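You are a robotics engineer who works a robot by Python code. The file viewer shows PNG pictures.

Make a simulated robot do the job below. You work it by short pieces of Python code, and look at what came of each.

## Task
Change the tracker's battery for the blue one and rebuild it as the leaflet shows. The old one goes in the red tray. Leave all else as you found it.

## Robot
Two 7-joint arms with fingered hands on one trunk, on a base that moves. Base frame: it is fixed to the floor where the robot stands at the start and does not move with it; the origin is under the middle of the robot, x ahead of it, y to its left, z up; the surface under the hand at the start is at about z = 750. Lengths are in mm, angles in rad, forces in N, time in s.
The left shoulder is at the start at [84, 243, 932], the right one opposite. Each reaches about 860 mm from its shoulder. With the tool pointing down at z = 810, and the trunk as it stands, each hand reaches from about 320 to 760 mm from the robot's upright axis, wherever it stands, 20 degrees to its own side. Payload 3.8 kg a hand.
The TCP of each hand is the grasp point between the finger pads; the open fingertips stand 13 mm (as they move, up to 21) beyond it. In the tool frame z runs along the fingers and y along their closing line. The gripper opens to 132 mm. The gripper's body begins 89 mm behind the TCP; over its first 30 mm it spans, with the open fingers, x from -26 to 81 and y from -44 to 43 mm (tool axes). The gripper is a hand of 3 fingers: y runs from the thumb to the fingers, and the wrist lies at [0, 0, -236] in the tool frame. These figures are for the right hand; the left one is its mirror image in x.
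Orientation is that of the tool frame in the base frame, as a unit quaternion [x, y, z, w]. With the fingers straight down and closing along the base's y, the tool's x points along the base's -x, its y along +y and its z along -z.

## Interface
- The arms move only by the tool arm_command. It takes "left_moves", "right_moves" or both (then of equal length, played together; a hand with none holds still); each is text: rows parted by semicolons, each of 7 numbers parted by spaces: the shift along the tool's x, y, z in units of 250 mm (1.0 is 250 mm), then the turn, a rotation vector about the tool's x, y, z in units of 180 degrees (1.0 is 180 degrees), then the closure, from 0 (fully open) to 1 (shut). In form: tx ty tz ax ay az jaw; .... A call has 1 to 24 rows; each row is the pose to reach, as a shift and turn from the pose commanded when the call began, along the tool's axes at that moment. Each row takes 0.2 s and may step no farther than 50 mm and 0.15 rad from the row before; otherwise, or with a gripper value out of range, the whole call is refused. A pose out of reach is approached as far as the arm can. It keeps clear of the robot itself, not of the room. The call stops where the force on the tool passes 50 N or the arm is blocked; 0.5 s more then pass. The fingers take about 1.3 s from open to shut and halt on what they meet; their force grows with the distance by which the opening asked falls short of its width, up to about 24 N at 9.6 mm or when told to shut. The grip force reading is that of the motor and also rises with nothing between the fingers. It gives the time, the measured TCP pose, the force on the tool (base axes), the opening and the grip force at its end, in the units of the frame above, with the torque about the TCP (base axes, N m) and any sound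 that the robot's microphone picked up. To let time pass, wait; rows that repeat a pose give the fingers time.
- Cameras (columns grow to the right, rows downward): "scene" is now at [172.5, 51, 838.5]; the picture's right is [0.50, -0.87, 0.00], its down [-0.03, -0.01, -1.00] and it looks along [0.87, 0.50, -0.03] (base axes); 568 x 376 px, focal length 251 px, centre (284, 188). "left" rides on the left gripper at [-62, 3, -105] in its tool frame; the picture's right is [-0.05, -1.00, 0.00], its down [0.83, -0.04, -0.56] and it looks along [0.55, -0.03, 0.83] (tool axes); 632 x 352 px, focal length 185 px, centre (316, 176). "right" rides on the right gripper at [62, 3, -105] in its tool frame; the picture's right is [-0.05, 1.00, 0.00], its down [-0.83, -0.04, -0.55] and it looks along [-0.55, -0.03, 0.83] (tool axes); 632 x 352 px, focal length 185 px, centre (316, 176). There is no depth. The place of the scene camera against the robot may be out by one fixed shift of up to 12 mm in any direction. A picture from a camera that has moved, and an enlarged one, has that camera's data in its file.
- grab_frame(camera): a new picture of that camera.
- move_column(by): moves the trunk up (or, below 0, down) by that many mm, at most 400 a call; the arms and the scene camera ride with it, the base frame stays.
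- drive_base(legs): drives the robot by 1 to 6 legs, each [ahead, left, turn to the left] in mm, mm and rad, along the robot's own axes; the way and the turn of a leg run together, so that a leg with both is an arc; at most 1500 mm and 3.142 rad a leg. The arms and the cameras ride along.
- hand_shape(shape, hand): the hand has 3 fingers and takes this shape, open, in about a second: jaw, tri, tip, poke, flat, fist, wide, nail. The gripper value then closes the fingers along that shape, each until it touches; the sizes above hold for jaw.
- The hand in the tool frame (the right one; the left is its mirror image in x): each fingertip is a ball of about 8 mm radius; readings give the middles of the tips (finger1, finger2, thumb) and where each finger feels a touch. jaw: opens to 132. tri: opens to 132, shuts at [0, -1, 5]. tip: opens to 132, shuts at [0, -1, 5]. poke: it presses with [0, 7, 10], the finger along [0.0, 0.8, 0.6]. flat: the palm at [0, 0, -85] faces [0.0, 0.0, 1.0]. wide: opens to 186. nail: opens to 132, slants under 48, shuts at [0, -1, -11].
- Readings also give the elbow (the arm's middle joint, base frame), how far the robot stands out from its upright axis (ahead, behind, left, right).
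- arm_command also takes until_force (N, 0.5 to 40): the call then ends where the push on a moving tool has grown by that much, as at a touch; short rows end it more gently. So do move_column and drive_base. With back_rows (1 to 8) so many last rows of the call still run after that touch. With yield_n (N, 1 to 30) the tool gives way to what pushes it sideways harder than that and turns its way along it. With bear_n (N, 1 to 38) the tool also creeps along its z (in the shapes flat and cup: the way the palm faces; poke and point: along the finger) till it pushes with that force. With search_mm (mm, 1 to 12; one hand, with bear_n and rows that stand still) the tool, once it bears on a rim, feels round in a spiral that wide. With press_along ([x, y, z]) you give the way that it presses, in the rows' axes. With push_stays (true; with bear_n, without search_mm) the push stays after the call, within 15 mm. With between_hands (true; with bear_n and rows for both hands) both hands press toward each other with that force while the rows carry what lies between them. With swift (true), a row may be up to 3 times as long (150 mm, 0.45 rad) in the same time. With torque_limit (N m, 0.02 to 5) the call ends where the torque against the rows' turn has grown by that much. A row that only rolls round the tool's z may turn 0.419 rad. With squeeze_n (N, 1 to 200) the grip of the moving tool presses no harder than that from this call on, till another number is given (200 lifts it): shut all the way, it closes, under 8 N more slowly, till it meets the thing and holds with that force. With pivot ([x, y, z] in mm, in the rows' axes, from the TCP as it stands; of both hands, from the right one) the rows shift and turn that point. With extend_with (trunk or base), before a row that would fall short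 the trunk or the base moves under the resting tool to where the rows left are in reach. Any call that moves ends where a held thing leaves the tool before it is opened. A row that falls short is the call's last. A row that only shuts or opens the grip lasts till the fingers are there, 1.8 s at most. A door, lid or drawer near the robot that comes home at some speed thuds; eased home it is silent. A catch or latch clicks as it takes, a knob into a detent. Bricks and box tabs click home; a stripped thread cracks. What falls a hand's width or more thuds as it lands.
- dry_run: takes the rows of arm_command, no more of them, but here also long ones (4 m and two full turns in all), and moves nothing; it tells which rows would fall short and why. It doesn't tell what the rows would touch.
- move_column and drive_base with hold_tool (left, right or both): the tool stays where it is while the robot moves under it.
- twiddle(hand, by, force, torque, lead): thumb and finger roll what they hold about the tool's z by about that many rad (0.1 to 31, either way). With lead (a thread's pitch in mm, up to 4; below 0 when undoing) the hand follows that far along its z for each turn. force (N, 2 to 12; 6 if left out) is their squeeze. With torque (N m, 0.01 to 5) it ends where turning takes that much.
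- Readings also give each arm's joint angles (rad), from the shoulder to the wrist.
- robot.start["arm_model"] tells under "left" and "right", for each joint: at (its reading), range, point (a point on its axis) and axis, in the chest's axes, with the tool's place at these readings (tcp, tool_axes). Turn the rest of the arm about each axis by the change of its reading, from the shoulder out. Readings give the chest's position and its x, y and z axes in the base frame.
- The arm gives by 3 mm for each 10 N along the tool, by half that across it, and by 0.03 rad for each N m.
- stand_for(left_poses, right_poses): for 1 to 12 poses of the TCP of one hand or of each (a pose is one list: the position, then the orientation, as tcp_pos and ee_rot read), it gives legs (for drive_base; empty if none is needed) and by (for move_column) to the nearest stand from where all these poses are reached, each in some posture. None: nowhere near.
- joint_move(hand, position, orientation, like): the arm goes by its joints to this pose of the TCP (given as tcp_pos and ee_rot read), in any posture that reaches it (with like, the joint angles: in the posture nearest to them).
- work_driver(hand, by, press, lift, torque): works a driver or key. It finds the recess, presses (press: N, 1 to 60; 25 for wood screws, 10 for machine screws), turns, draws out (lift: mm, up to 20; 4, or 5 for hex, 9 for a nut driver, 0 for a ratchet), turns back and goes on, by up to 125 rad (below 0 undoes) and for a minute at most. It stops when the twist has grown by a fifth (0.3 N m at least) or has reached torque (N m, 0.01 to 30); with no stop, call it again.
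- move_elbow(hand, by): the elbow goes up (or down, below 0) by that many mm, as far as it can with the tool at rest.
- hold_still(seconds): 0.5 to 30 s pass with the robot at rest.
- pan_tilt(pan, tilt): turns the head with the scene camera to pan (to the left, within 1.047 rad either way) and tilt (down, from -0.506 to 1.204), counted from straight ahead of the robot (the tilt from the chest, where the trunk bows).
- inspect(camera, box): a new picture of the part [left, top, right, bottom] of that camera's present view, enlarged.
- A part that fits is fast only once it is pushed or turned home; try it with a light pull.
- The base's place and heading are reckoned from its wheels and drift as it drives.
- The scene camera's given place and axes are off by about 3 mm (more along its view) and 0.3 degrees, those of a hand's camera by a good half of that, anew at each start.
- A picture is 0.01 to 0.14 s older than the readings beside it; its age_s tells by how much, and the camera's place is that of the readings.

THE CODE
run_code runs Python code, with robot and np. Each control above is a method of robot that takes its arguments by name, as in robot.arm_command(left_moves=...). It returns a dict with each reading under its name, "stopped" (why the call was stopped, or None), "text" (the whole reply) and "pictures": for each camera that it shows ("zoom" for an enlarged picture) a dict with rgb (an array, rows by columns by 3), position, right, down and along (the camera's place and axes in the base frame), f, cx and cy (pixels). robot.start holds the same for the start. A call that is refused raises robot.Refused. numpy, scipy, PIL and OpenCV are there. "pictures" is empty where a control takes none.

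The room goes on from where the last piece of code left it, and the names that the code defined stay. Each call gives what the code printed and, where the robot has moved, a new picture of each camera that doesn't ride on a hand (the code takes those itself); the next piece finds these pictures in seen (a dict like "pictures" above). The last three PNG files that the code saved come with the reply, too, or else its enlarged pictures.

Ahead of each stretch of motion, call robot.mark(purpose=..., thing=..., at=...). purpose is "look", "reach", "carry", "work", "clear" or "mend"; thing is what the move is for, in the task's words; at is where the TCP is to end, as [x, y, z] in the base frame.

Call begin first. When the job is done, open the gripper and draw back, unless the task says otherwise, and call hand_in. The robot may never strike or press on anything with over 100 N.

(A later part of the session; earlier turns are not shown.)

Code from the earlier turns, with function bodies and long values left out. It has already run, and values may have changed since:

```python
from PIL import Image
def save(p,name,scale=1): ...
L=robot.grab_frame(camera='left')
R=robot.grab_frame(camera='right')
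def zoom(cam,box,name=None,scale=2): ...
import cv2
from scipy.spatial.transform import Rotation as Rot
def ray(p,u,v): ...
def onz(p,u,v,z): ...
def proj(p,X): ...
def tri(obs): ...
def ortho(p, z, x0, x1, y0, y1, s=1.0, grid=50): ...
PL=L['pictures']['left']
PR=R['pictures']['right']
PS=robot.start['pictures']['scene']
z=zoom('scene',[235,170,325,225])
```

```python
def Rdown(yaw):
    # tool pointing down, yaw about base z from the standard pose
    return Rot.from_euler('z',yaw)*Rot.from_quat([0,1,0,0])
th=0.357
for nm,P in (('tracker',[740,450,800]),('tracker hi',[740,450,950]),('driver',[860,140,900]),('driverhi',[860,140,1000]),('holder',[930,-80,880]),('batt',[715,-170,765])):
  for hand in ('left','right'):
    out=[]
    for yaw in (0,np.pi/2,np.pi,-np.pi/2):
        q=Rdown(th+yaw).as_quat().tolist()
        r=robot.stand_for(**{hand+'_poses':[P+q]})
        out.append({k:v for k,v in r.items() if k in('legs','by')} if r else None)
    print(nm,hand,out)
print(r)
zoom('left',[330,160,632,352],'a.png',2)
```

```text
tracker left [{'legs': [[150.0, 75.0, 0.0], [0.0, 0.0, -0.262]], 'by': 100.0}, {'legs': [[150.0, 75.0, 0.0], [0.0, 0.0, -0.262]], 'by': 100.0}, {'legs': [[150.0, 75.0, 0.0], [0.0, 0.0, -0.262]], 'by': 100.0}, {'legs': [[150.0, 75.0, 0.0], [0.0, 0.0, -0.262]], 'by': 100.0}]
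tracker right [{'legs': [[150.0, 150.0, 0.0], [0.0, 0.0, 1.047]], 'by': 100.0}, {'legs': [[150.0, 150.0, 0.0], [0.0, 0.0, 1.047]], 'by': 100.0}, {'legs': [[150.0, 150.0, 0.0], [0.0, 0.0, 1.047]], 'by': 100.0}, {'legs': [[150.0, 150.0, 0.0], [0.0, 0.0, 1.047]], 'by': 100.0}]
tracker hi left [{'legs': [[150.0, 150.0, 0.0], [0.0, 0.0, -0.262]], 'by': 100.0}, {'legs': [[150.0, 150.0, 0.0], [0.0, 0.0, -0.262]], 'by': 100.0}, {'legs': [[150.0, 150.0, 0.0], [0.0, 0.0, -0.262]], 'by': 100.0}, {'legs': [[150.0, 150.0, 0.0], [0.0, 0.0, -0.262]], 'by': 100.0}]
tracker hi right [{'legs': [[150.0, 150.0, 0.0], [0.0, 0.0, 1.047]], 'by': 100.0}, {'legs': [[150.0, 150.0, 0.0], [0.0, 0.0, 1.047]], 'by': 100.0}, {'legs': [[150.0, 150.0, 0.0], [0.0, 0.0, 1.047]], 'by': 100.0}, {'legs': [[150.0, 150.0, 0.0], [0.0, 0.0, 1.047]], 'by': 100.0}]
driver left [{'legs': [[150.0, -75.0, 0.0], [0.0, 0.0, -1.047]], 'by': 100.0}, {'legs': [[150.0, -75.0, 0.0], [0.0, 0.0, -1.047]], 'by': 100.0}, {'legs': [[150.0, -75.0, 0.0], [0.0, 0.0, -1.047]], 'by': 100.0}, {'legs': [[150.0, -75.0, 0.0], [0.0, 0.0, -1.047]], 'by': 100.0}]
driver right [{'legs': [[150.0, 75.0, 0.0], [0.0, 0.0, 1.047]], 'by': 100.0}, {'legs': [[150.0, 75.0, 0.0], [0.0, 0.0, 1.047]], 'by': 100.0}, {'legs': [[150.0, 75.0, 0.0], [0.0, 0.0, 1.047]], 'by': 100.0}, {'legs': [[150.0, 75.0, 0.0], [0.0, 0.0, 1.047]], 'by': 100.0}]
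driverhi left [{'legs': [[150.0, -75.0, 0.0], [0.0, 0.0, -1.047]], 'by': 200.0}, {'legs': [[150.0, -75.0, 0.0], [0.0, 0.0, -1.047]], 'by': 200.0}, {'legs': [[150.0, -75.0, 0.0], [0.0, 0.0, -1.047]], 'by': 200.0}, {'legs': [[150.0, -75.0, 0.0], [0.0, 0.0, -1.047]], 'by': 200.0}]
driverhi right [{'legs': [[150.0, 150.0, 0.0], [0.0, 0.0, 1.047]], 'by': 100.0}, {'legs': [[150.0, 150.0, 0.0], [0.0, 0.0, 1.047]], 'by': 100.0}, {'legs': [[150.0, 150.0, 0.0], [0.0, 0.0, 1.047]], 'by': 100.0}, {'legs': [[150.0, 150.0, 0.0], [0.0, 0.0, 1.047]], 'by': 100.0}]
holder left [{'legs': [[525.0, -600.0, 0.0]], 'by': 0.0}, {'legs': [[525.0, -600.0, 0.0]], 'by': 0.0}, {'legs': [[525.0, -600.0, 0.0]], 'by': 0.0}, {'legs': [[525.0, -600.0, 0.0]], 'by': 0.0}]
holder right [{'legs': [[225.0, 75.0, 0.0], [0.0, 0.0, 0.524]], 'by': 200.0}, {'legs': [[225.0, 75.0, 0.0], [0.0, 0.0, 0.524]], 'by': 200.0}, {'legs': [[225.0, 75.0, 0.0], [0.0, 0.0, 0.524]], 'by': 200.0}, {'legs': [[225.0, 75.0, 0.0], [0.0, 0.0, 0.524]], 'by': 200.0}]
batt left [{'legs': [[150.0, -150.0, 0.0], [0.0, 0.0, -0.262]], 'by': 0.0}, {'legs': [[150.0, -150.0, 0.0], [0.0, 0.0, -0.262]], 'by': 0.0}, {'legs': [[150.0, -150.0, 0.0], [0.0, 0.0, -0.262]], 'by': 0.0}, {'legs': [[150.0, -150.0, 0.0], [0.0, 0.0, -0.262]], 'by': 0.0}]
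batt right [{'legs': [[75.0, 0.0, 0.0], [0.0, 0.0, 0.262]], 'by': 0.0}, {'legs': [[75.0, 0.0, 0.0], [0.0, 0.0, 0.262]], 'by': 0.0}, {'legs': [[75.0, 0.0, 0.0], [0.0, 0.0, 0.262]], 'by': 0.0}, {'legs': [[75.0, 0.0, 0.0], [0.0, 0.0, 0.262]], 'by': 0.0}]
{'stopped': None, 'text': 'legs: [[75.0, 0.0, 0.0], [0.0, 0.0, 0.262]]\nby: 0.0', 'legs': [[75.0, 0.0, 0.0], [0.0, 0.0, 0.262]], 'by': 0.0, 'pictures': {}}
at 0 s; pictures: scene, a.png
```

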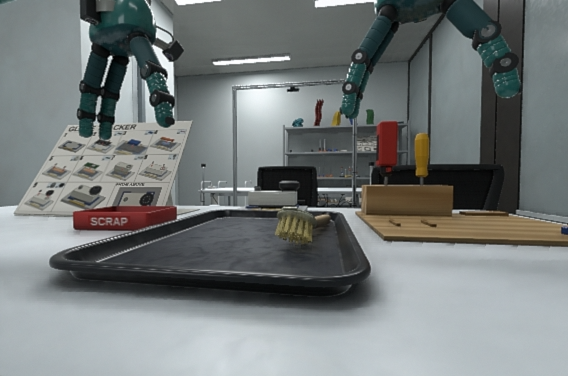

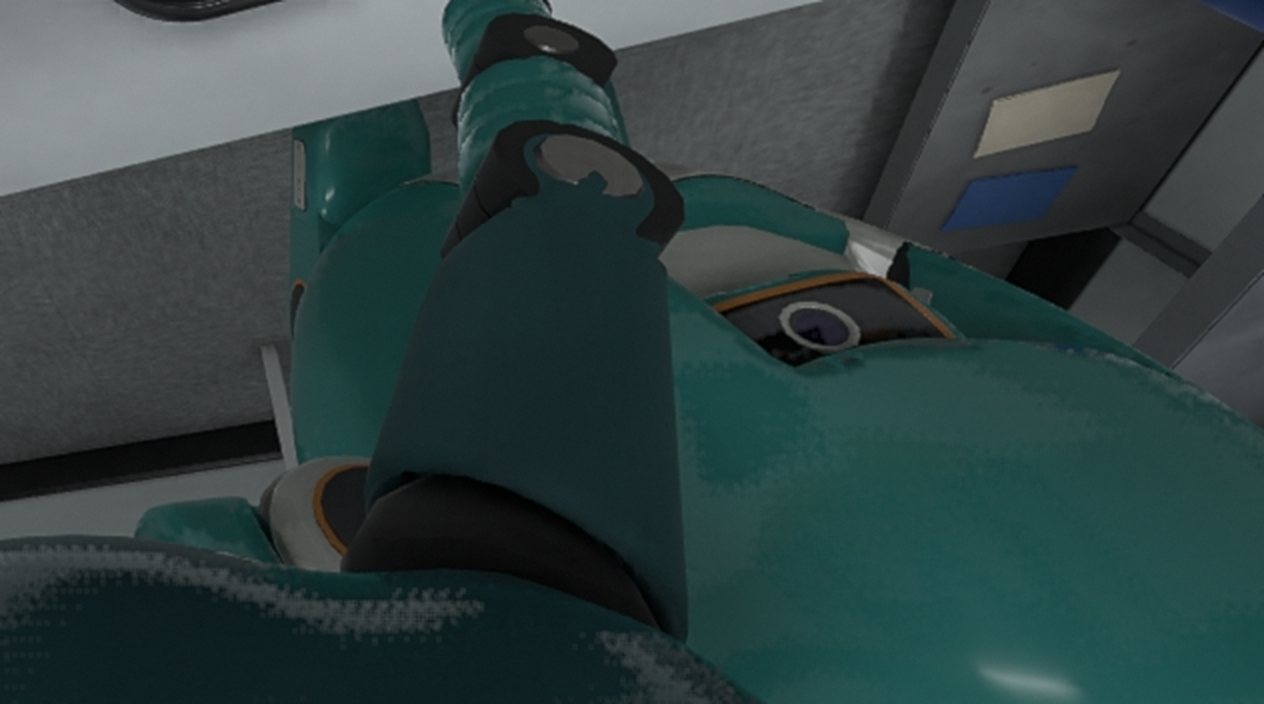

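```python
def show(r,keys=None):
    print(r['text'])
robot.mark(purpose='look',thing='tracker and table',at=[478,54,1133])
r=robot.move_column(by=200); show(r)
r=robot.pan_tilt(pan=0.36,tilt=0.45); show(r)
PS2=robot.grab_frame(camera='scene')['pictures']['scene']; PL2=robot.grab_frame(camera='left')['pictures']['left']; PR2=robot.grab_frame(camera='right')['pictures']['right']
save(PS2,'s.png',2.3);save(PL2,'l.png',2);save(PR2,'r.png',2)
print({k:v for k,v in PS2.items() if k!='rgb'})
```

```text
t: 3.1
left_tcp_pos: [339.7, 364.4, 1109.6]
left_ee_rot: [-0.001, 1.0, -0.001, -0.002]
left_wrist_force: [0.7, 0.0, 0.3]
left_ft_torque: [0.04, -0.03, 0.04]
left_grip_width: 131.6
left_finger_force: 0.0
left_shape: jaw
left_fingertips: [[-12.2, 74.7, 4.4], [11.4, 74.0, 5.5], [0.3, -74.8, 4.4]]
left_joint angles: [0.318, 2.037, 0.408, 2.0, -0.983, 1.717, -0.909]
left_elbow: [94.4, 525.5, 1287.7]
right_tcp_pos: [479.9, 55.2, 1130.8]
right_ee_rot: [0.001, 1.0, -0.002, -0.001]
right_wrist_force: [0.8, 0.2, 0.2]
right_ft_torque: [0.01, -0.01, 0.02]
right_grip_width: 131.8
right_finger_force: 0.1
right_shape: jaw
right_fingertips: [[12.1, 74.7, 5.0], [-12.1, 74.4, 4.9], [0.2, -74.9, 3.3]]
right_joint angles: [2.087, 0.407, -0.92, 1.164, 1.635, -2.007, -0.304]
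right_elbow: [369.5, -193.4, 1243.3]
trunk travel left (down, up): [-439.0, 42.0]
robot x, y, heading: [0.3, 0.2, -0.0]
stands out: [526.0, 280.0, 602.0, 302.0]
chest position: [17.1, 0.2, 1143.4]
chest axes: [[0.9539, -0.0001, -0.3001], [0.0, 1.0, -0.0003], [0.3001, 0.0003, 0.9539]]
head pan, tilt: [0.52, 0.03]
t: 4.4
left_tcp_pos: [339.4, 363.6, 1111.6]
left_ee_rot: [-0.001, 1.0, 0.0, -0.001]
left_wrist_force: [0.8, -0.4, 0.0]
left_ft_torque: [-0.03, -0.01, 0.0]
left_grip_width: 131.6
left_finger_force: 0.0
left_shape: jaw
left_fingertips: [[-12.2, 74.7, 4.4], [11.4, 74.0, 5.5], [0.3, -74.8, 4.4]]
left_joint angles: [0.319, 2.037, 0.412, 2.0, -0.983, 1.719, -0.908]
left_elbow: [94.4, 525.5, 1287.7]
right_tcp_pos: [478.5, 54.0, 1131.7]
right_ee_rot: [0.0, 1.0, -0.003, 0.0]
right_wrist_force: [0.3, 0.6, 0.0]
right_ft_torque: [0.03, -0.06, 0.01]
right_grip_width: 131.8
right_finger_force: 0.0
right_shape: jaw
right_fingertips: [[12.1, 74.7, 5.0], [-12.1, 74.4, 4.9], [0.2, -74.9, 3.3]]
right_joint angles: [2.089, 0.407, -0.92, 1.166, 1.635, -2.009, -0.302]
right_elbow: [371.4, -192.4, 1241.1]
trunk travel left (down, up): [-439.0, 42.0]
robot x, y, heading: [0.2, 0.2, -0.0]
stands out: [525.0, 280.0, 602.0, 303.0]
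chest position: [16.6, -0.2, 1143.4]
chest axes: [[0.9541, 0.0, -0.2996], [0.0, 1.0, 0.0], [0.2996, 0.0, 0.9541]]
head pan, tilt: [0.361, 0.449]
{'position': array([ 200.9,   36.3, 1010.3]), 'right': array([ 0.3534, -0.9355,  0.    ]), 'down': array([-0.4061, -0.1534, -0.9009]), 'along': array([ 0.8427,  0.3184, -0.4341]), 'f': 251.2, 'cx': 284.0, 'cy': 188.0, 'age_s': 0.033}
at 4 s; pictures: scene, s.png, l.png, r.png
```

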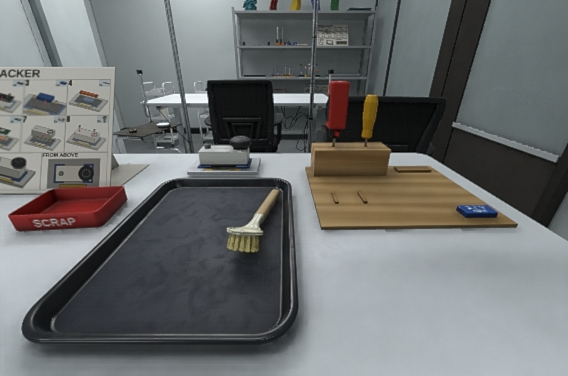

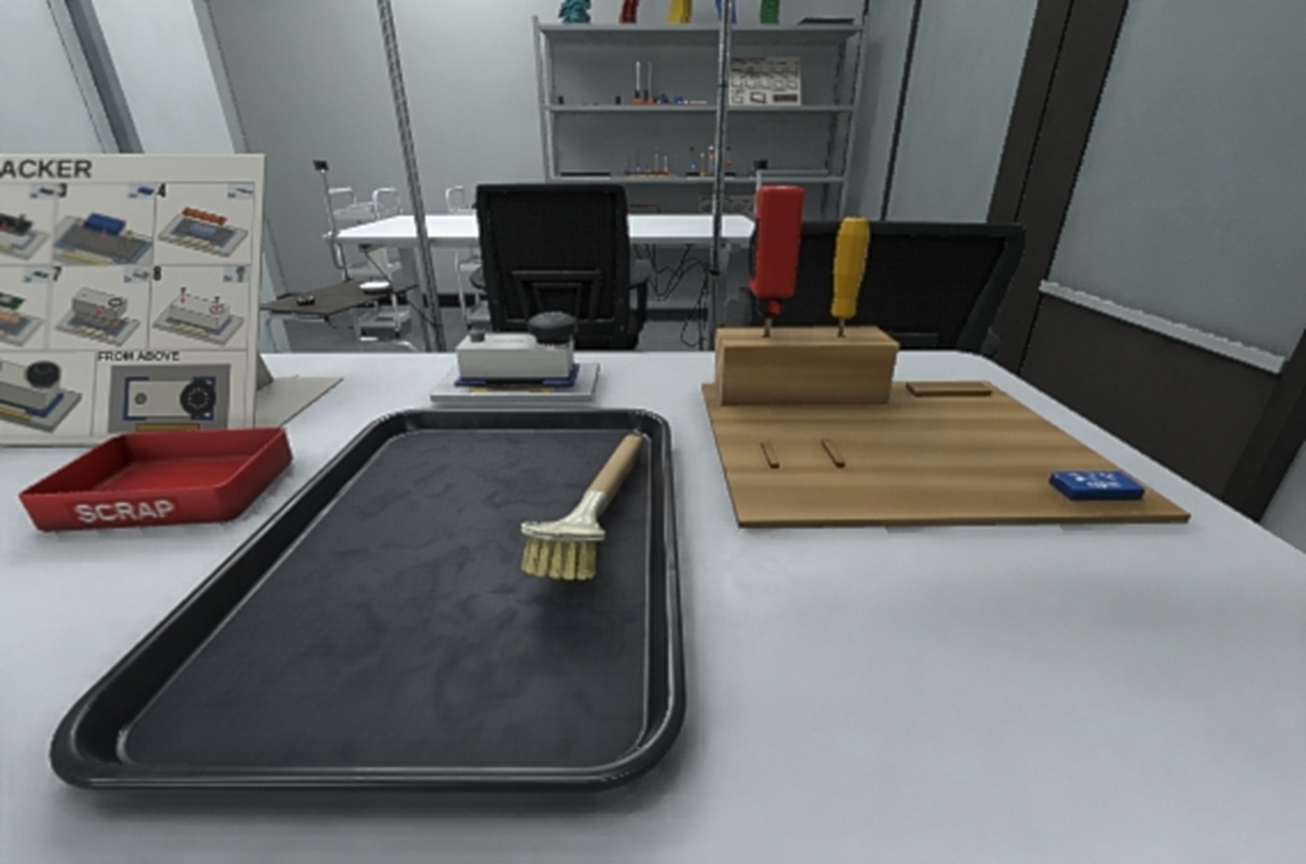

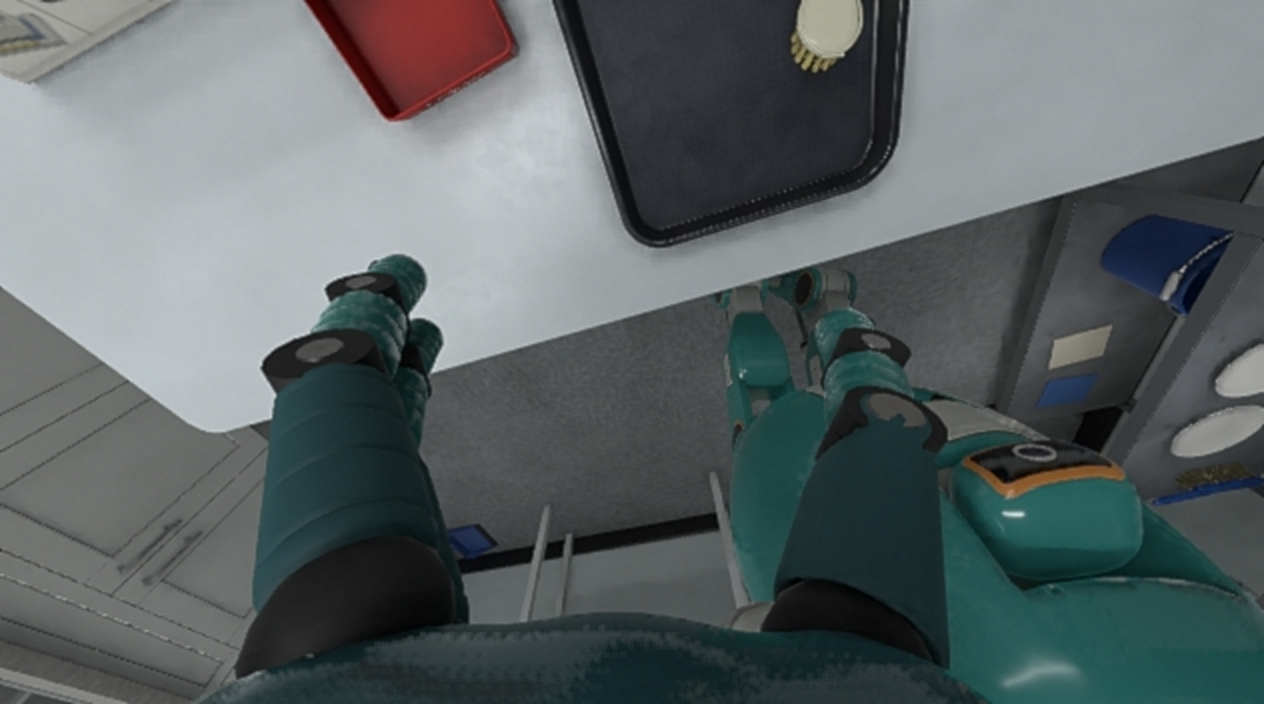

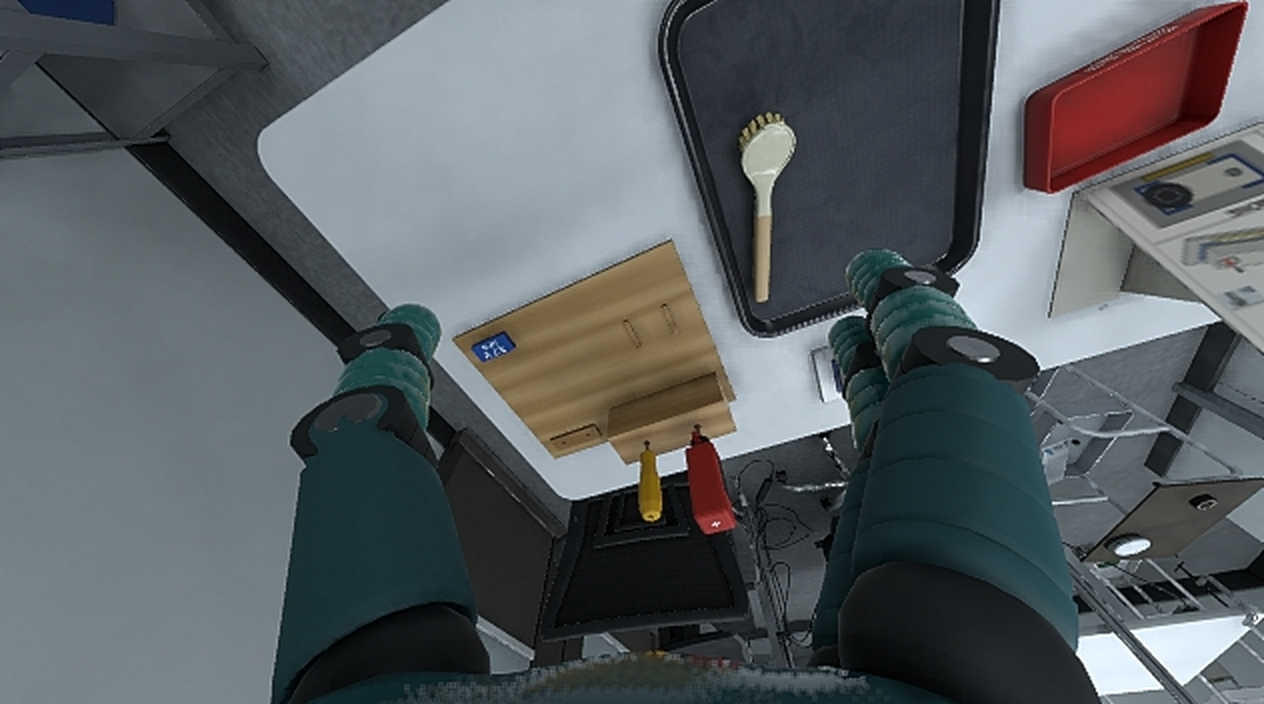

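```python
zoom('left',[330,110,600,352],'a.png',2)
Image.fromarray(ortho(PR2,750,200,1200,-500,900,1,100)).save('b.png')
Image.fromarray(ortho(PS2,750,200,1200,-500,900,1,100)).save('c.png')
```

```text
at 4 s; pictures: a.png, b.png, c.png
```

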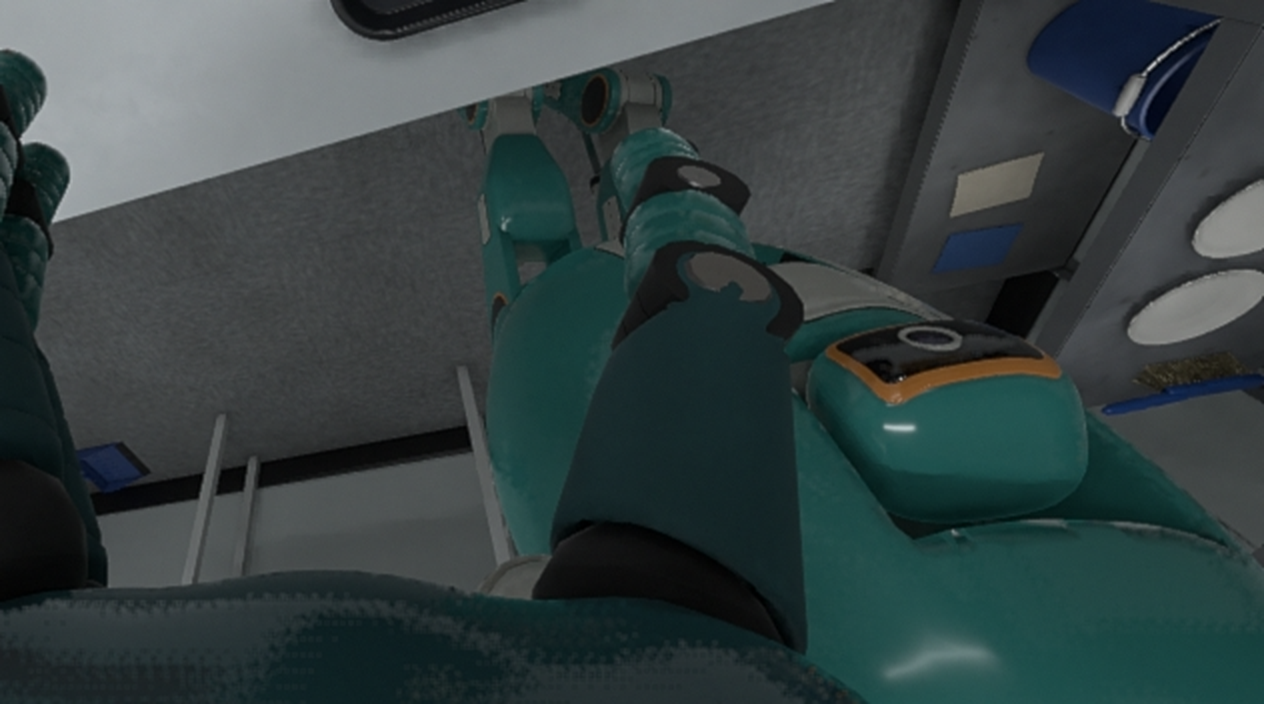

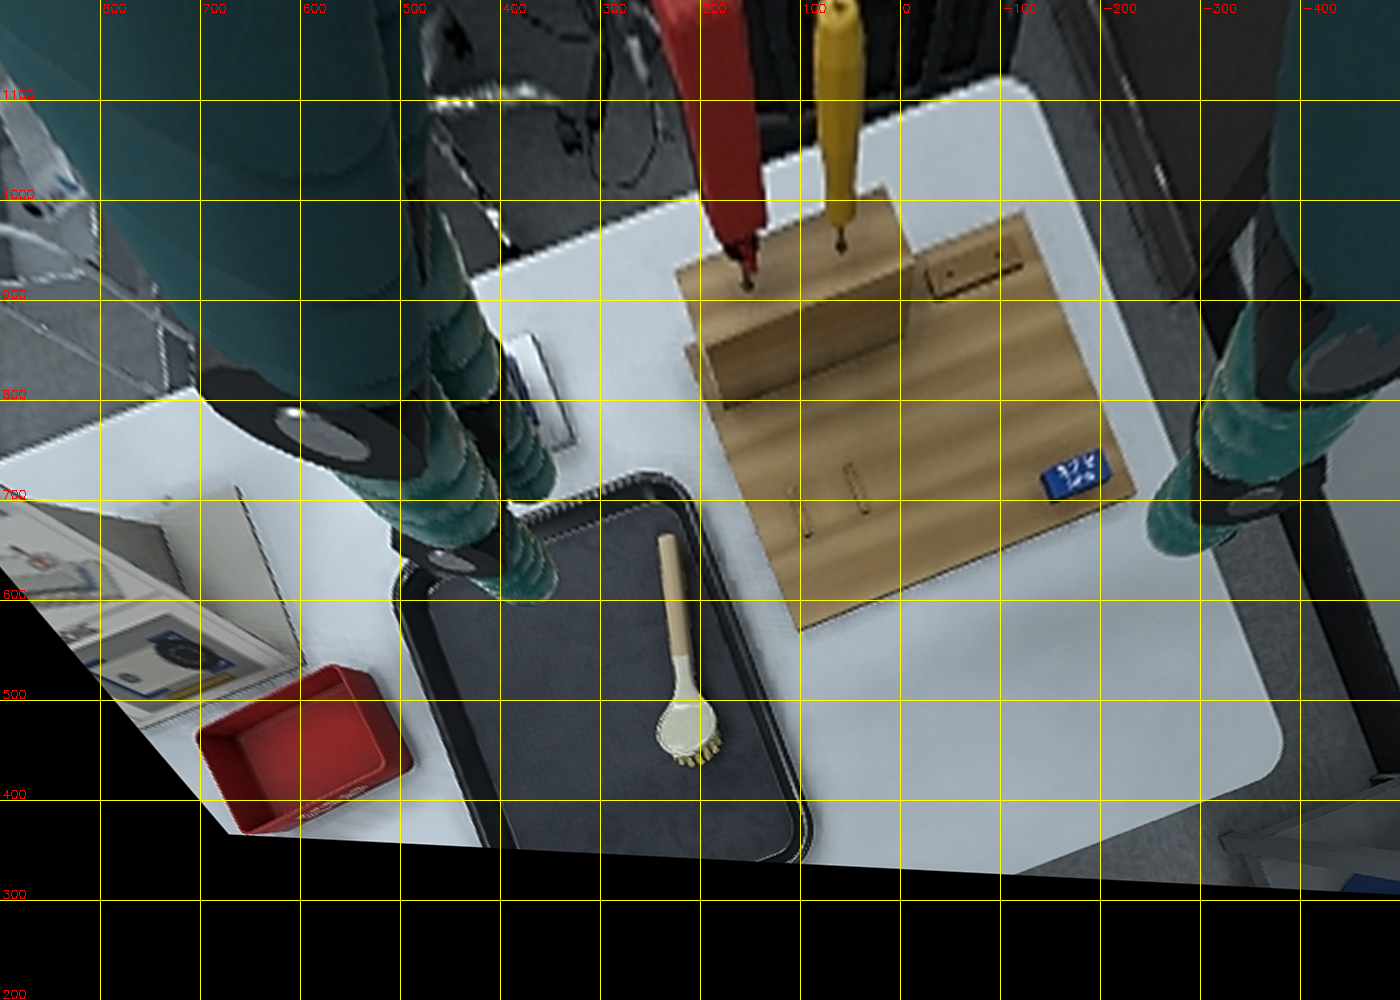

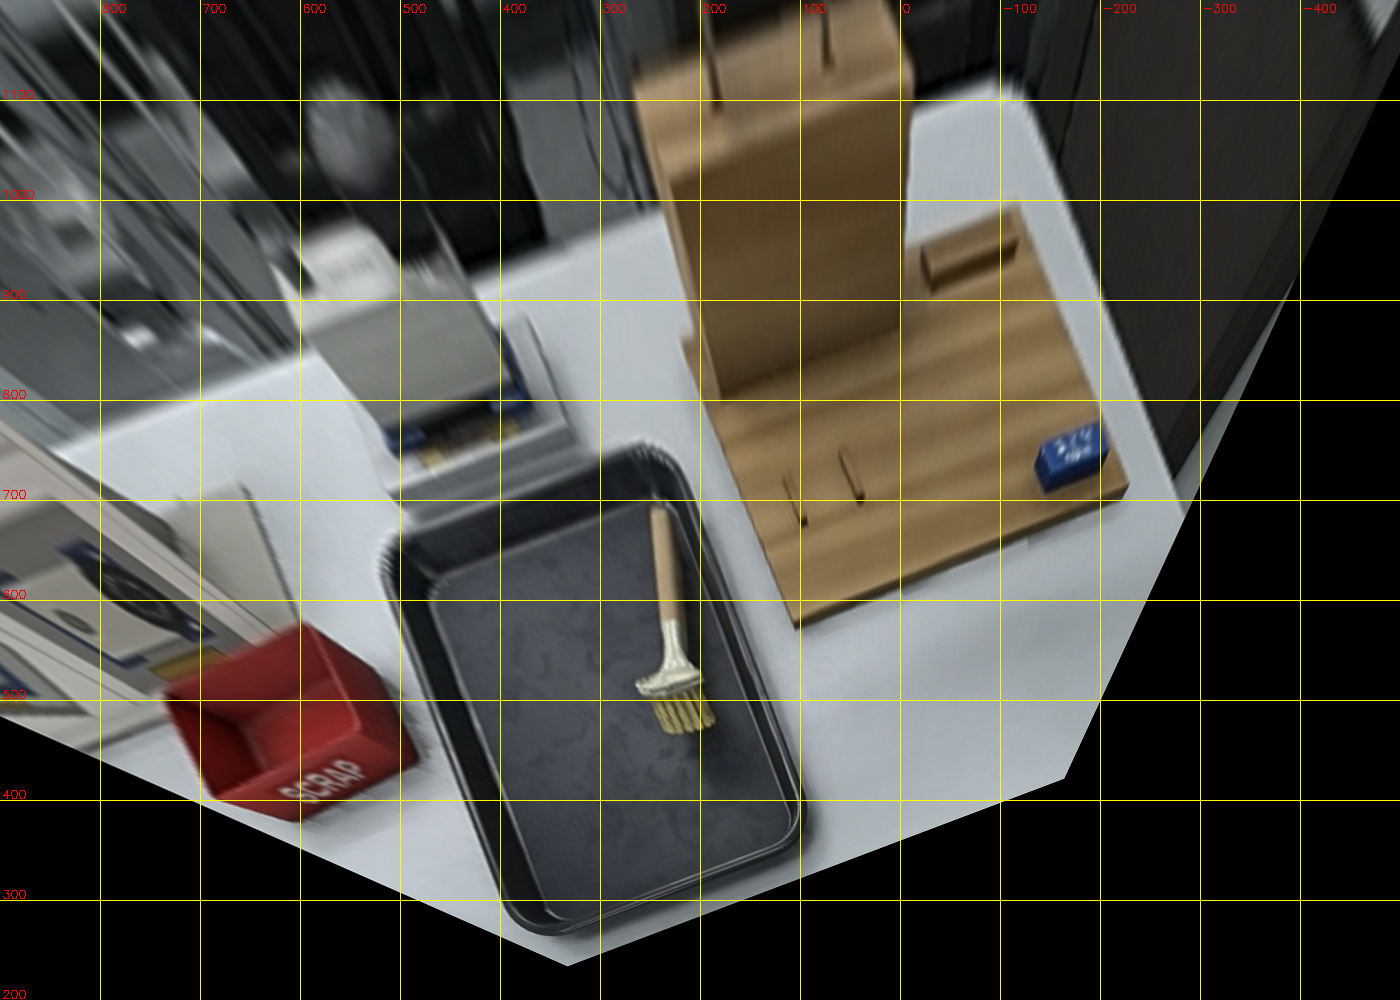

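```python
Z1=zoom('left',[345,115,475,240],'a.png',2)
print({k:v for k,v in Z1.items() if k!='rgb'})
Z2=zoom('right',[300,205,390,275],'b.png',2)
Z3=zoom('scene',[305,70,400,150],'c.png',2)
```

```text
{'position': array([ 401.8,  368.1, 1216.6]), 'right': array([ 0.0508, -0.9987,  0.0032]), 'down': array([-0.8294, -0.0404,  0.5573]), 'along': array([-0.5564, -0.0309, -0.8303]), 'f': 521.5, 'cx': 51.3, 'cy': 171.8, 'age_s': 0.038}
at 4 s; pictures: a.png, b.png, c.png
```

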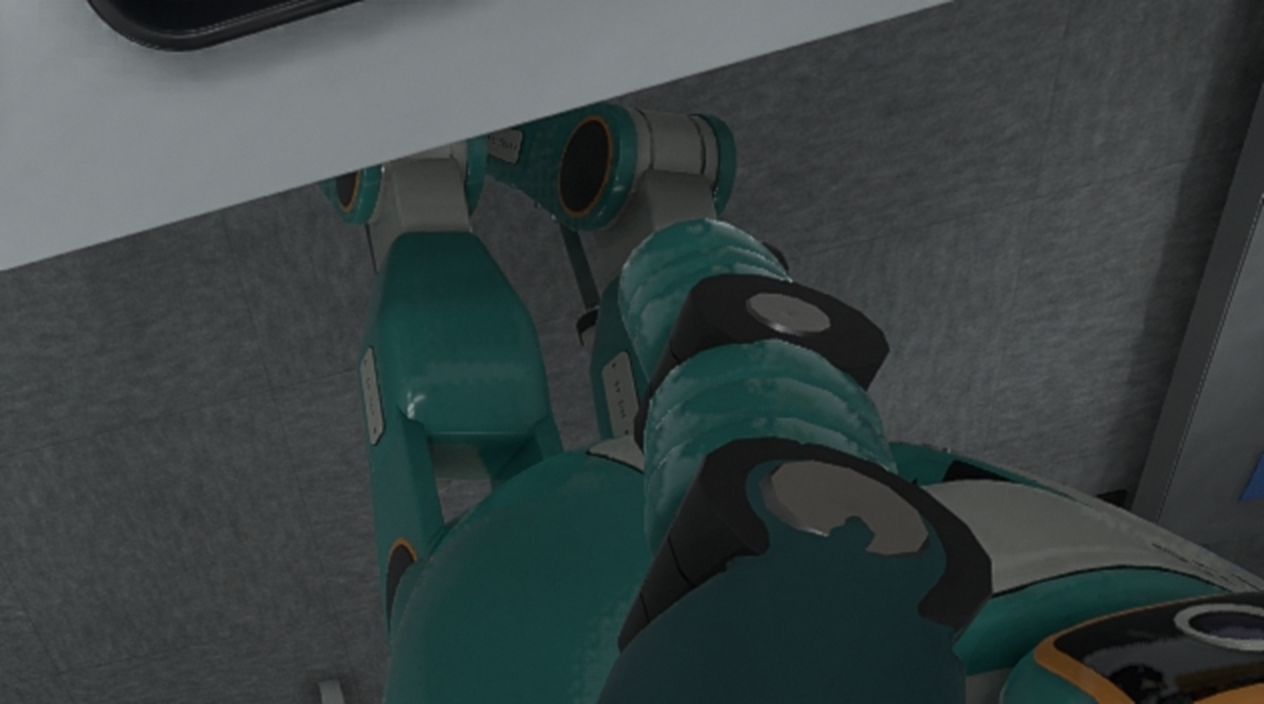

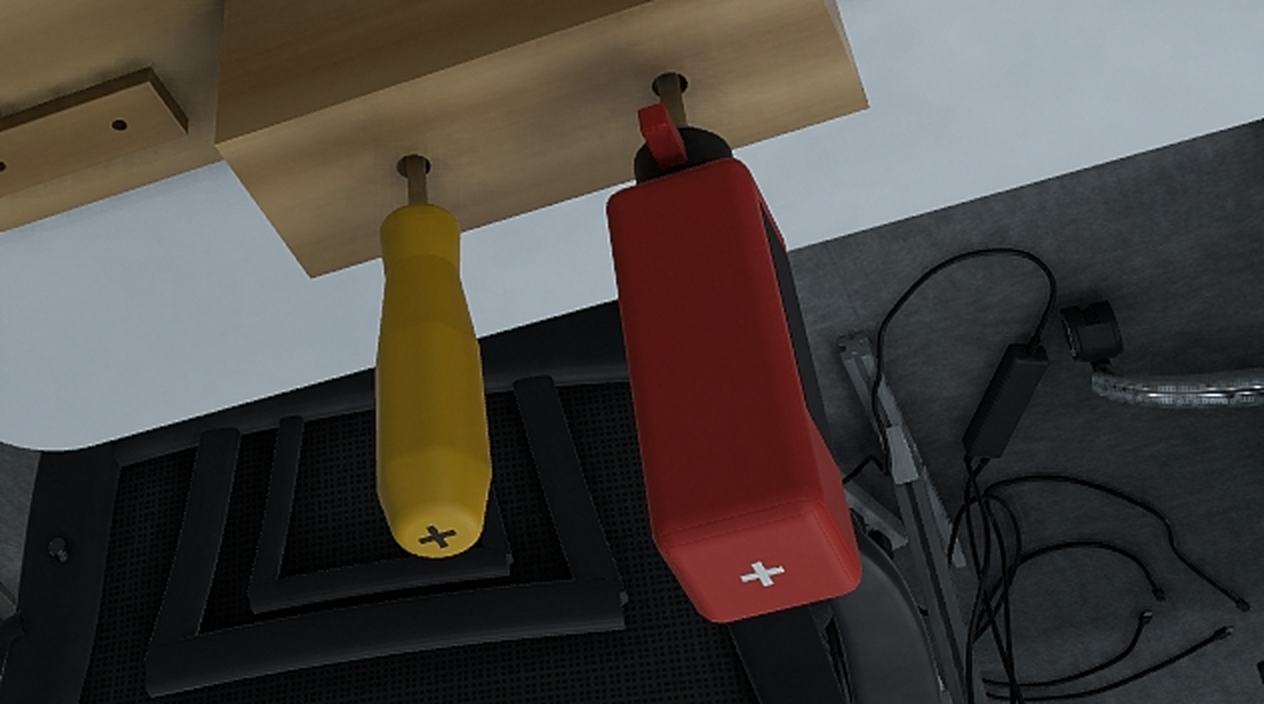

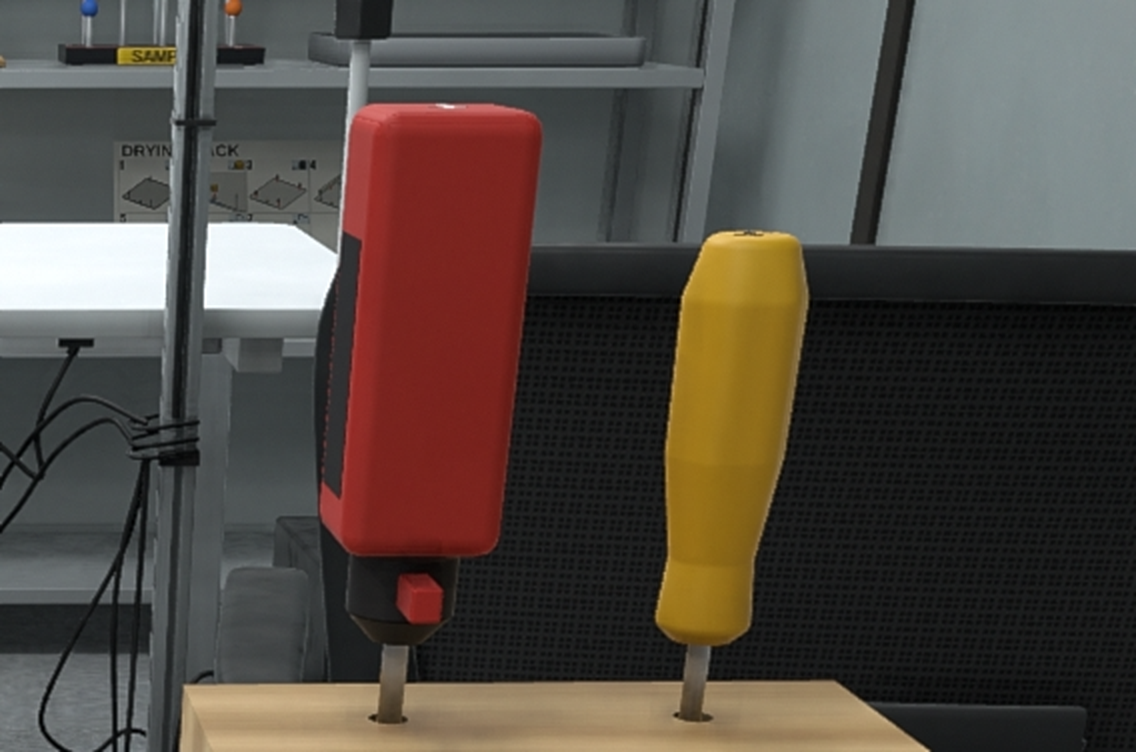

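```python
from scipy.optimize import least_squares
def sym(p,a,b):
    f=lambda q: np.r_[proj(p,[q[0],q[1],q[2]])-a, proj(p,[q[0],-q[1],q[2]])-b]
    s=least_squares(f,[0,100,500]); return s.x.round(0),s.fun.round(1)
print('knee',sym(Z1,np.array([420,175])/2,np.array([655,160])/2))
for nm,(u,v) in dict(hipL=(400,575),bellytop=(600,450),belly2=(960,460),left=(385,690),head=(1220,625)).items():
    print(nm,[onz(Z1,u/2,v/2,z).round(0).tolist() for z in (700,750,800,850,900,950,1000)])
print('first pic')
for nm,(u,v) in dict(a=(800,420),b=(735,500),c=(970,418),d=(1020,497),e=(770,400)).items():
    print(nm,[onz(PL,u/2,v/2,z).round(0).tolist() for z in (500,600,650,700,750,800,850)])
# table edge
e1=onz(PL2,440/2,372/2,750);e2=onz(PL2,1260/2,138/2,750);print(e1,e2)
d=e2-e1;d/=np.linalg.norm(d);n=np.array([-d[1],d[0],0]);print(n,np.arctan2(n[1],n[0]),n@e1)
```

```text
knee (array([ 72.,  95., 446.]), array([ 0.3, -6.4, -0.3,  6.5]))
hipL [[-130.0, 130.0, 700.0], [-78.0, 153.0, 750.0], [-27.0, 176.0, 800.0], [25.0, 199.0, 850.0], [76.0, 222.0, 900.0], [128.0, 245.0, 950.0], [179.0, 268.0, 1000.0]]
bellytop [[-11.0, 26.0, 700.0], [29.0, 59.0, 750.0], [69.0, 92.0, 800.0], [109.0, 125.0, 850.0], [149.0, 158.0, 900.0], [189.0, 192.0, 950.0], [229.0, 225.0, 1000.0]]
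belly2 [[-8.0, -210.0, 700.0], [32.0, -154.0, 750.0], [71.0, -98.0, 800.0], [111.0, -42.0, 850.0], [151.0, 14.0, 900.0], [190.0, 70.0, 950.0], [230.0, 126.0, 1000.0]]
left [[-254.0, 116.0, 700.0], [-191.0, 140.0, 750.0], [-127.0, 165.0, 800.0], [-64.0, 189.0, 850.0], [-0.0, 213.0, 900.0], [63.0, 238.0, 950.0], [127.0, 262.0, 1000.0]]
head [[-152.0, -481.0, 700.0], [-99.0, -399.0, 750.0], [-45.0, -317.0, 800.0], [9.0, -234.0, 850.0], [62.0, -152.0, 900.0], [116.0, -70.0, 950.0], [169.0, 12.0, 1000.0]]
first pic
a [[-84.0, 19.0, 500.0], [10.0, 86.0, 600.0], [57.0, 120.0, 650.0], [104.0, 153.0, 700.0], [150.0, 187.0, 750.0], [197.0, 220.0, 800.0], [244.0, 254.0, 850.0]]
b [[-339.0, 92.0, 500.0], [-196.0, 145.0, 600.0], [-125.0, 172.0, 650.0], [-53.0, 198.0, 700.0], [18.0, 225.0, 750.0], [90.0, 251.0, 800.0], [161.0, 277.0, 850.0]]
c [[-62.0, -303.0, 500.0], [28.0, -174.0, 600.0], [72.0, -109.0, 650.0], [117.0, -45.0, 700.0], [162.0, 20.0, 750.0], [206.0, 85.0, 800.0], [251.0, 149.0, 850.0]]
d [[-295.0, -553.0, 500.0], [-160.0, -376.0, 600.0], [-93.0, -287.0, 650.0], [-26.0, -198.0, 700.0], [41.0, -110.0, 750.0], [108.0, -21.0, 800.0], [176.0, 68.0, 850.0]]
e [[-37.0, 90.0, 500.0], [48.0, 143.0, 600.0], [90.0, 170.0, 650.0], [132.0, 197.0, 700.0], [175.0, 223.0, 750.0], [217.0, 250.0, 800.0], [259.0, 277.0, 850.0]]
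[ 36.65306612 650.08676894 750.        ] [ 405.42853257 -323.88021999  750.        ]
[0.9352076  0.35409991 0.        ] 0.3619514379880923 264.473889787617
at 4 s; pictures: none, as the robot has not moved
```

```python
AM=robot.start['arm_model']
def fk(hand,q):
    m=AM[hand];T=np.eye(4);pts=[]
    for i in range(7):
        a=np.array(m['axis'][i]);a/=np.linalg.norm(a);p=np.array(m['point'][i])
        pts.append(T[:3,:3]@p+T[:3,3])
        Rm=Rot.from_rotvec(a*(q[i]-m['at'][i])).as_matrix();E=np.eye(4);E[:3,:3]=Rm;E[:3,3]=p-Rm@p;T=T@E
    Rt=T[:3,:3]@np.array(m['tool_axes']).T
    return T[:3,:3]@np.array(m['tcp'])+T[:3,3],Rt,pts
st=r
C=np.array(st['chest axes']).T;c0=np.array(st['chest position'])
for h in('left','right'):
    p,Rt,pts=fk(h,st[h+'_joint angles']);print(C@p+c0,st[h+'_tcp_pos'],(C@Rt).round(3).tolist(),C@pts[3]+c0)
ZA=zoom('scene',[178,128,272,190],'a.png',2)
ZB=zoom('right',[215,110,385,270],'b.png',2)
ZC=zoom('scene',[385,150,525,235],'c.png',2)
```

```text
[ 340.38379085  363.32457695 1111.41244827] [339.4, 363.6, 1111.6] [[-1.0, -0.0, -0.001], [-0.0, 1.0, -0.0], [0.001, -0.0, -1.0]] [  95.24387688  523.55995712 1287.9225484 ]
[ 480.33535426   54.39214924 1132.09258376] [478.5, 54.0, 1131.7] [[-1.0, 0.001, -0.0], [0.001, 1.0, -0.005], [0.0, -0.005, -1.0]] [ 371.88896514 -192.76833592 1241.62980224]
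at 4 s; pictures: a.png, b.png, c.png
```

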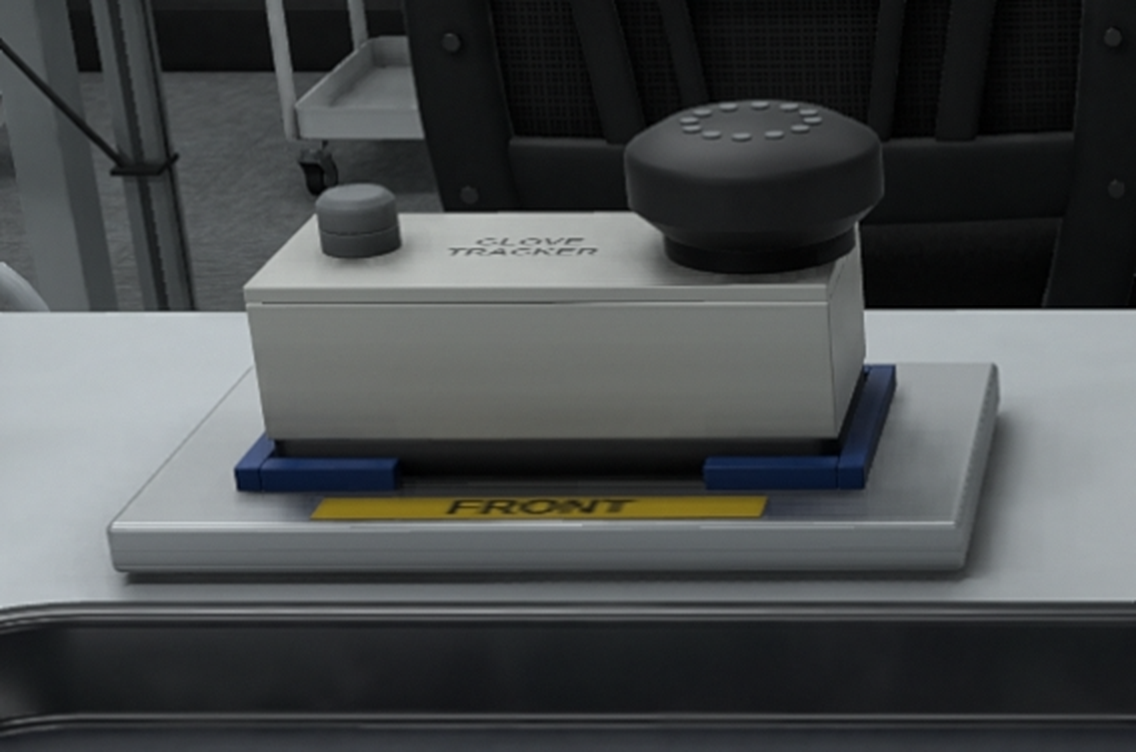

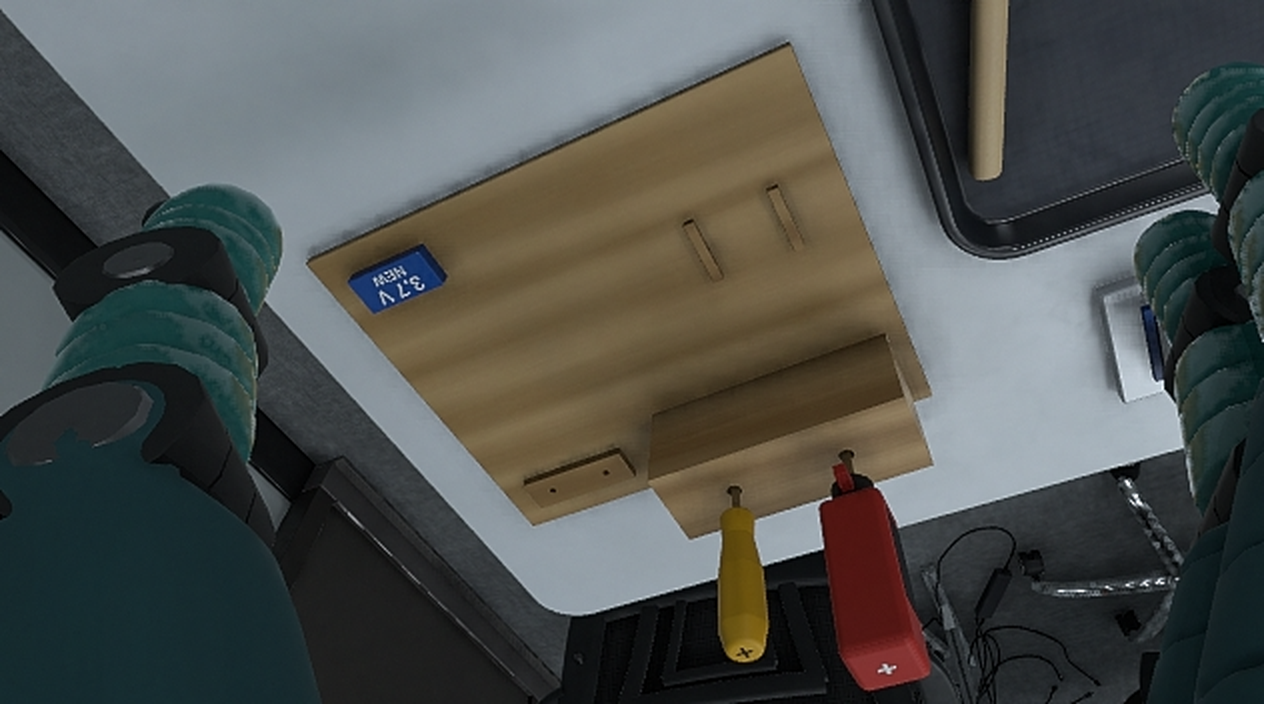

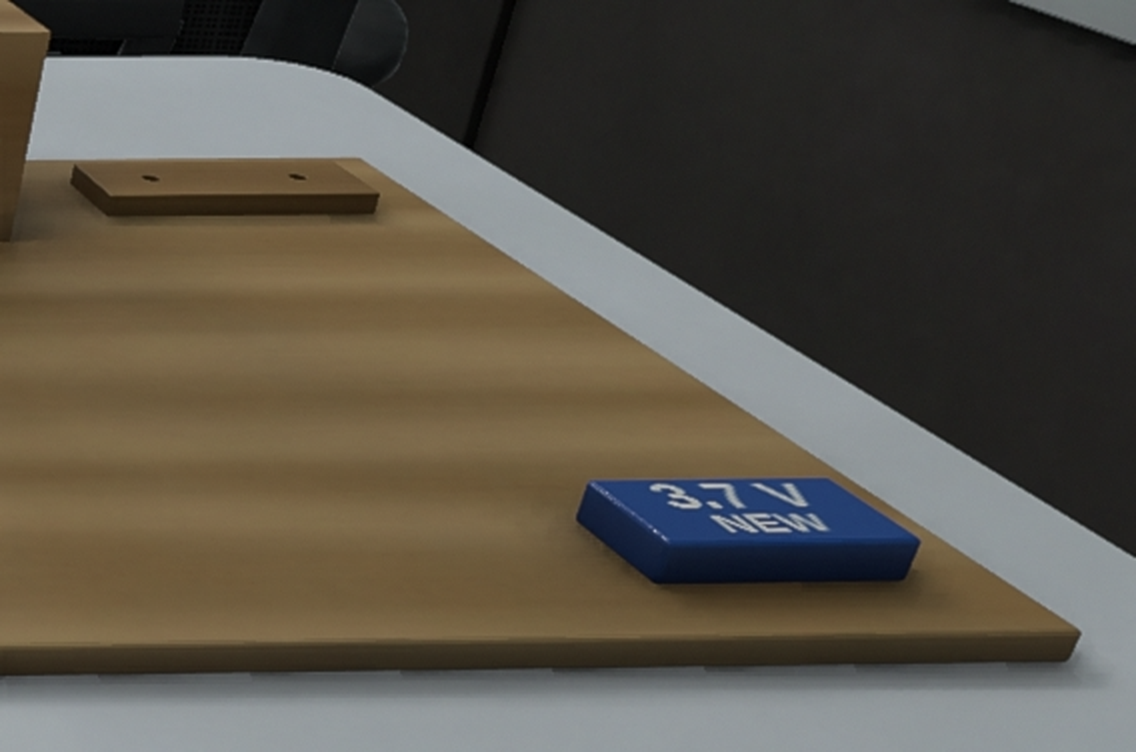

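```python
TH=0.361
RT=Rot.from_euler('z',TH).as_matrix()
def t_(P): return (RT.T@np.asarray(P,float))
def b_(P): return (RT@np.asarray(P,float))
np.set_printoptions(precision=2,suppress=True,linewidth=150)
def T2(nm,*obs):
    X,e=tri([(p,u/s,v/s) for p,u,v,s in obs]);print(nm,t_(X),e);return X
ZS0=z  # scene zoom at start (2.3x)
T2('capTop',(ZA,356,193,2),(ZS0,327,273,2.3))
T2('puckTop',(ZA,751,120,2),(ZS0,786,192,2.3))
T2('coverFL',(ZA,244,287,2),(ZS0,193,351,2.3))
T2('coverFR',(ZA,828,286,2),(ZS0,866,354,2.3))
T2('coverFLb',(ZA,267,438,2),(ZS0,195,537,2.3))
T2('coverFRb',(ZA,835,438,2),(ZS0,866,544,2.3))
T2('bracketFL top',(ZA,234,470,2),(ZS0,153,563,2.3))
T2('hole1',(ZC,150,178,2),(ZB,605,472,2))
T2('hole2',(ZC,297,176,2),(ZB,552,490,2))
T2('boardFR',(ZC,1080,631,2),(ZB,307,262,2))
T2('battFL',(ZC,669,543,2),(ZB,420,250,2))
T2('battFR',(ZC,919,541,2),(ZB,349,281,2))
T2('redtop',(Z3,448,105,2),(Z2,762,573,2))
T2('redhole',(Z3,388,718,2),(Z2,670,84,2))
T2('yeltop',(Z3,749,232,2),(Z2,436,536,2))
T2('yelhole',(Z3,692,716,2),(Z2,413,165,2))
for nm,(u,v),zz in (('plateFL',(124,572),750),('plateFR',(965,568),750),('rail1',(773,187),760),):
    print(nm,t_(onz(ZA if nm[0]=='p' else ZB,u/2,v/2,zz)))
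for nm,(u,v),zz in (('rail1a',(773,187),760),('rail1b',(799,249),760),('rail2a',(688,223),760),('rail2b',(717,279),760),('boardFL',(790,45),756),('boardBL',(931,396),756),('boardBR',(533,525),756)):
    print(nm,t_(onz(ZB,u/2,v/2,zz)))
for nm,(u,v) in (('red',(1030,100)),('red',(1035,190)),('red',(1247,5)),('red',(1228,130))):
    print(nm,t_(onz(PR2,u/2,v/2,780)))
for nm,(u,v) in (('leaf',(1072,192)),('leafback',(1050,316))):
    print(nm,t_(onz(PR2,u/2,v/2,750)))
```

```text
capTop [870.74 172.72 821.21] [0.62, 0.62]
puckTop [874.09  82.76 837.06] [0.57, 0.57]
coverFL [846.02 192.39 806.96] [0.49, 0.49]
coverFR [845.81  63.77 807.31] [0.76, 0.76]
coverFLb [845.88 192.25 771.64] [0.36, 0.36]
coverFRb [843.58  63.81 772.53] [0.41, 0.41]
bracketFL top [836.38 197.42 767.58] [0.43, 0.43]
hole1 [ 834.78 -362.71  764.44] [3.13, 3.13]
hole2 [ 835.71 -412.45  764.91] [3.49, 3.49]
boardFR [ 575.84 -459.16  758.61] [4.15, 4.15]
battFL [ 594.08 -375.89  769.93] [3.32, 3.32]
battFR [ 595.84 -434.57  769.49] [3.84, 3.84]
redtop [ 839.97 -168.55  980.2 ] [1.06, 1.06]
redhole [ 832.61 -165.66  825.16] [1.23, 1.23]
yeltop [ 838.69 -249.59  950.69] [2.84, 2.84]
yelhole [ 834.4  -250.89  825.27] [2.24, 2.24]
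plateFL [819.43 218.62 750.  ]
plateFR [821.75  33.14 750.  ]
rail1 [ 648.34 -147.28  760.  ]
rail1a [ 648.34 -147.28  760.  ]
rail1b [ 699.31 -147.75  760.  ]
rail2a [ 650.61 -208.85  760.  ]
rail2b [ 699.42 -208.55  760.  ]
boardFL [ 567.14 -105.31  756.  ]
boardBL [868.31 -99.35 756.  ]
boardBR [ 875.09 -459.49  756.  ]
red [570.55 279.5  780.  ]
red [671.53 297.29 780.  ]
red [566.93 449.88 780.  ]
red [684.65 474.99 780.  ]
leaf [709.37 364.71 750.  ]
leafback [899.11 369.97 750.  ]
at 4 s; pictures: none, as the robot has not moved
```

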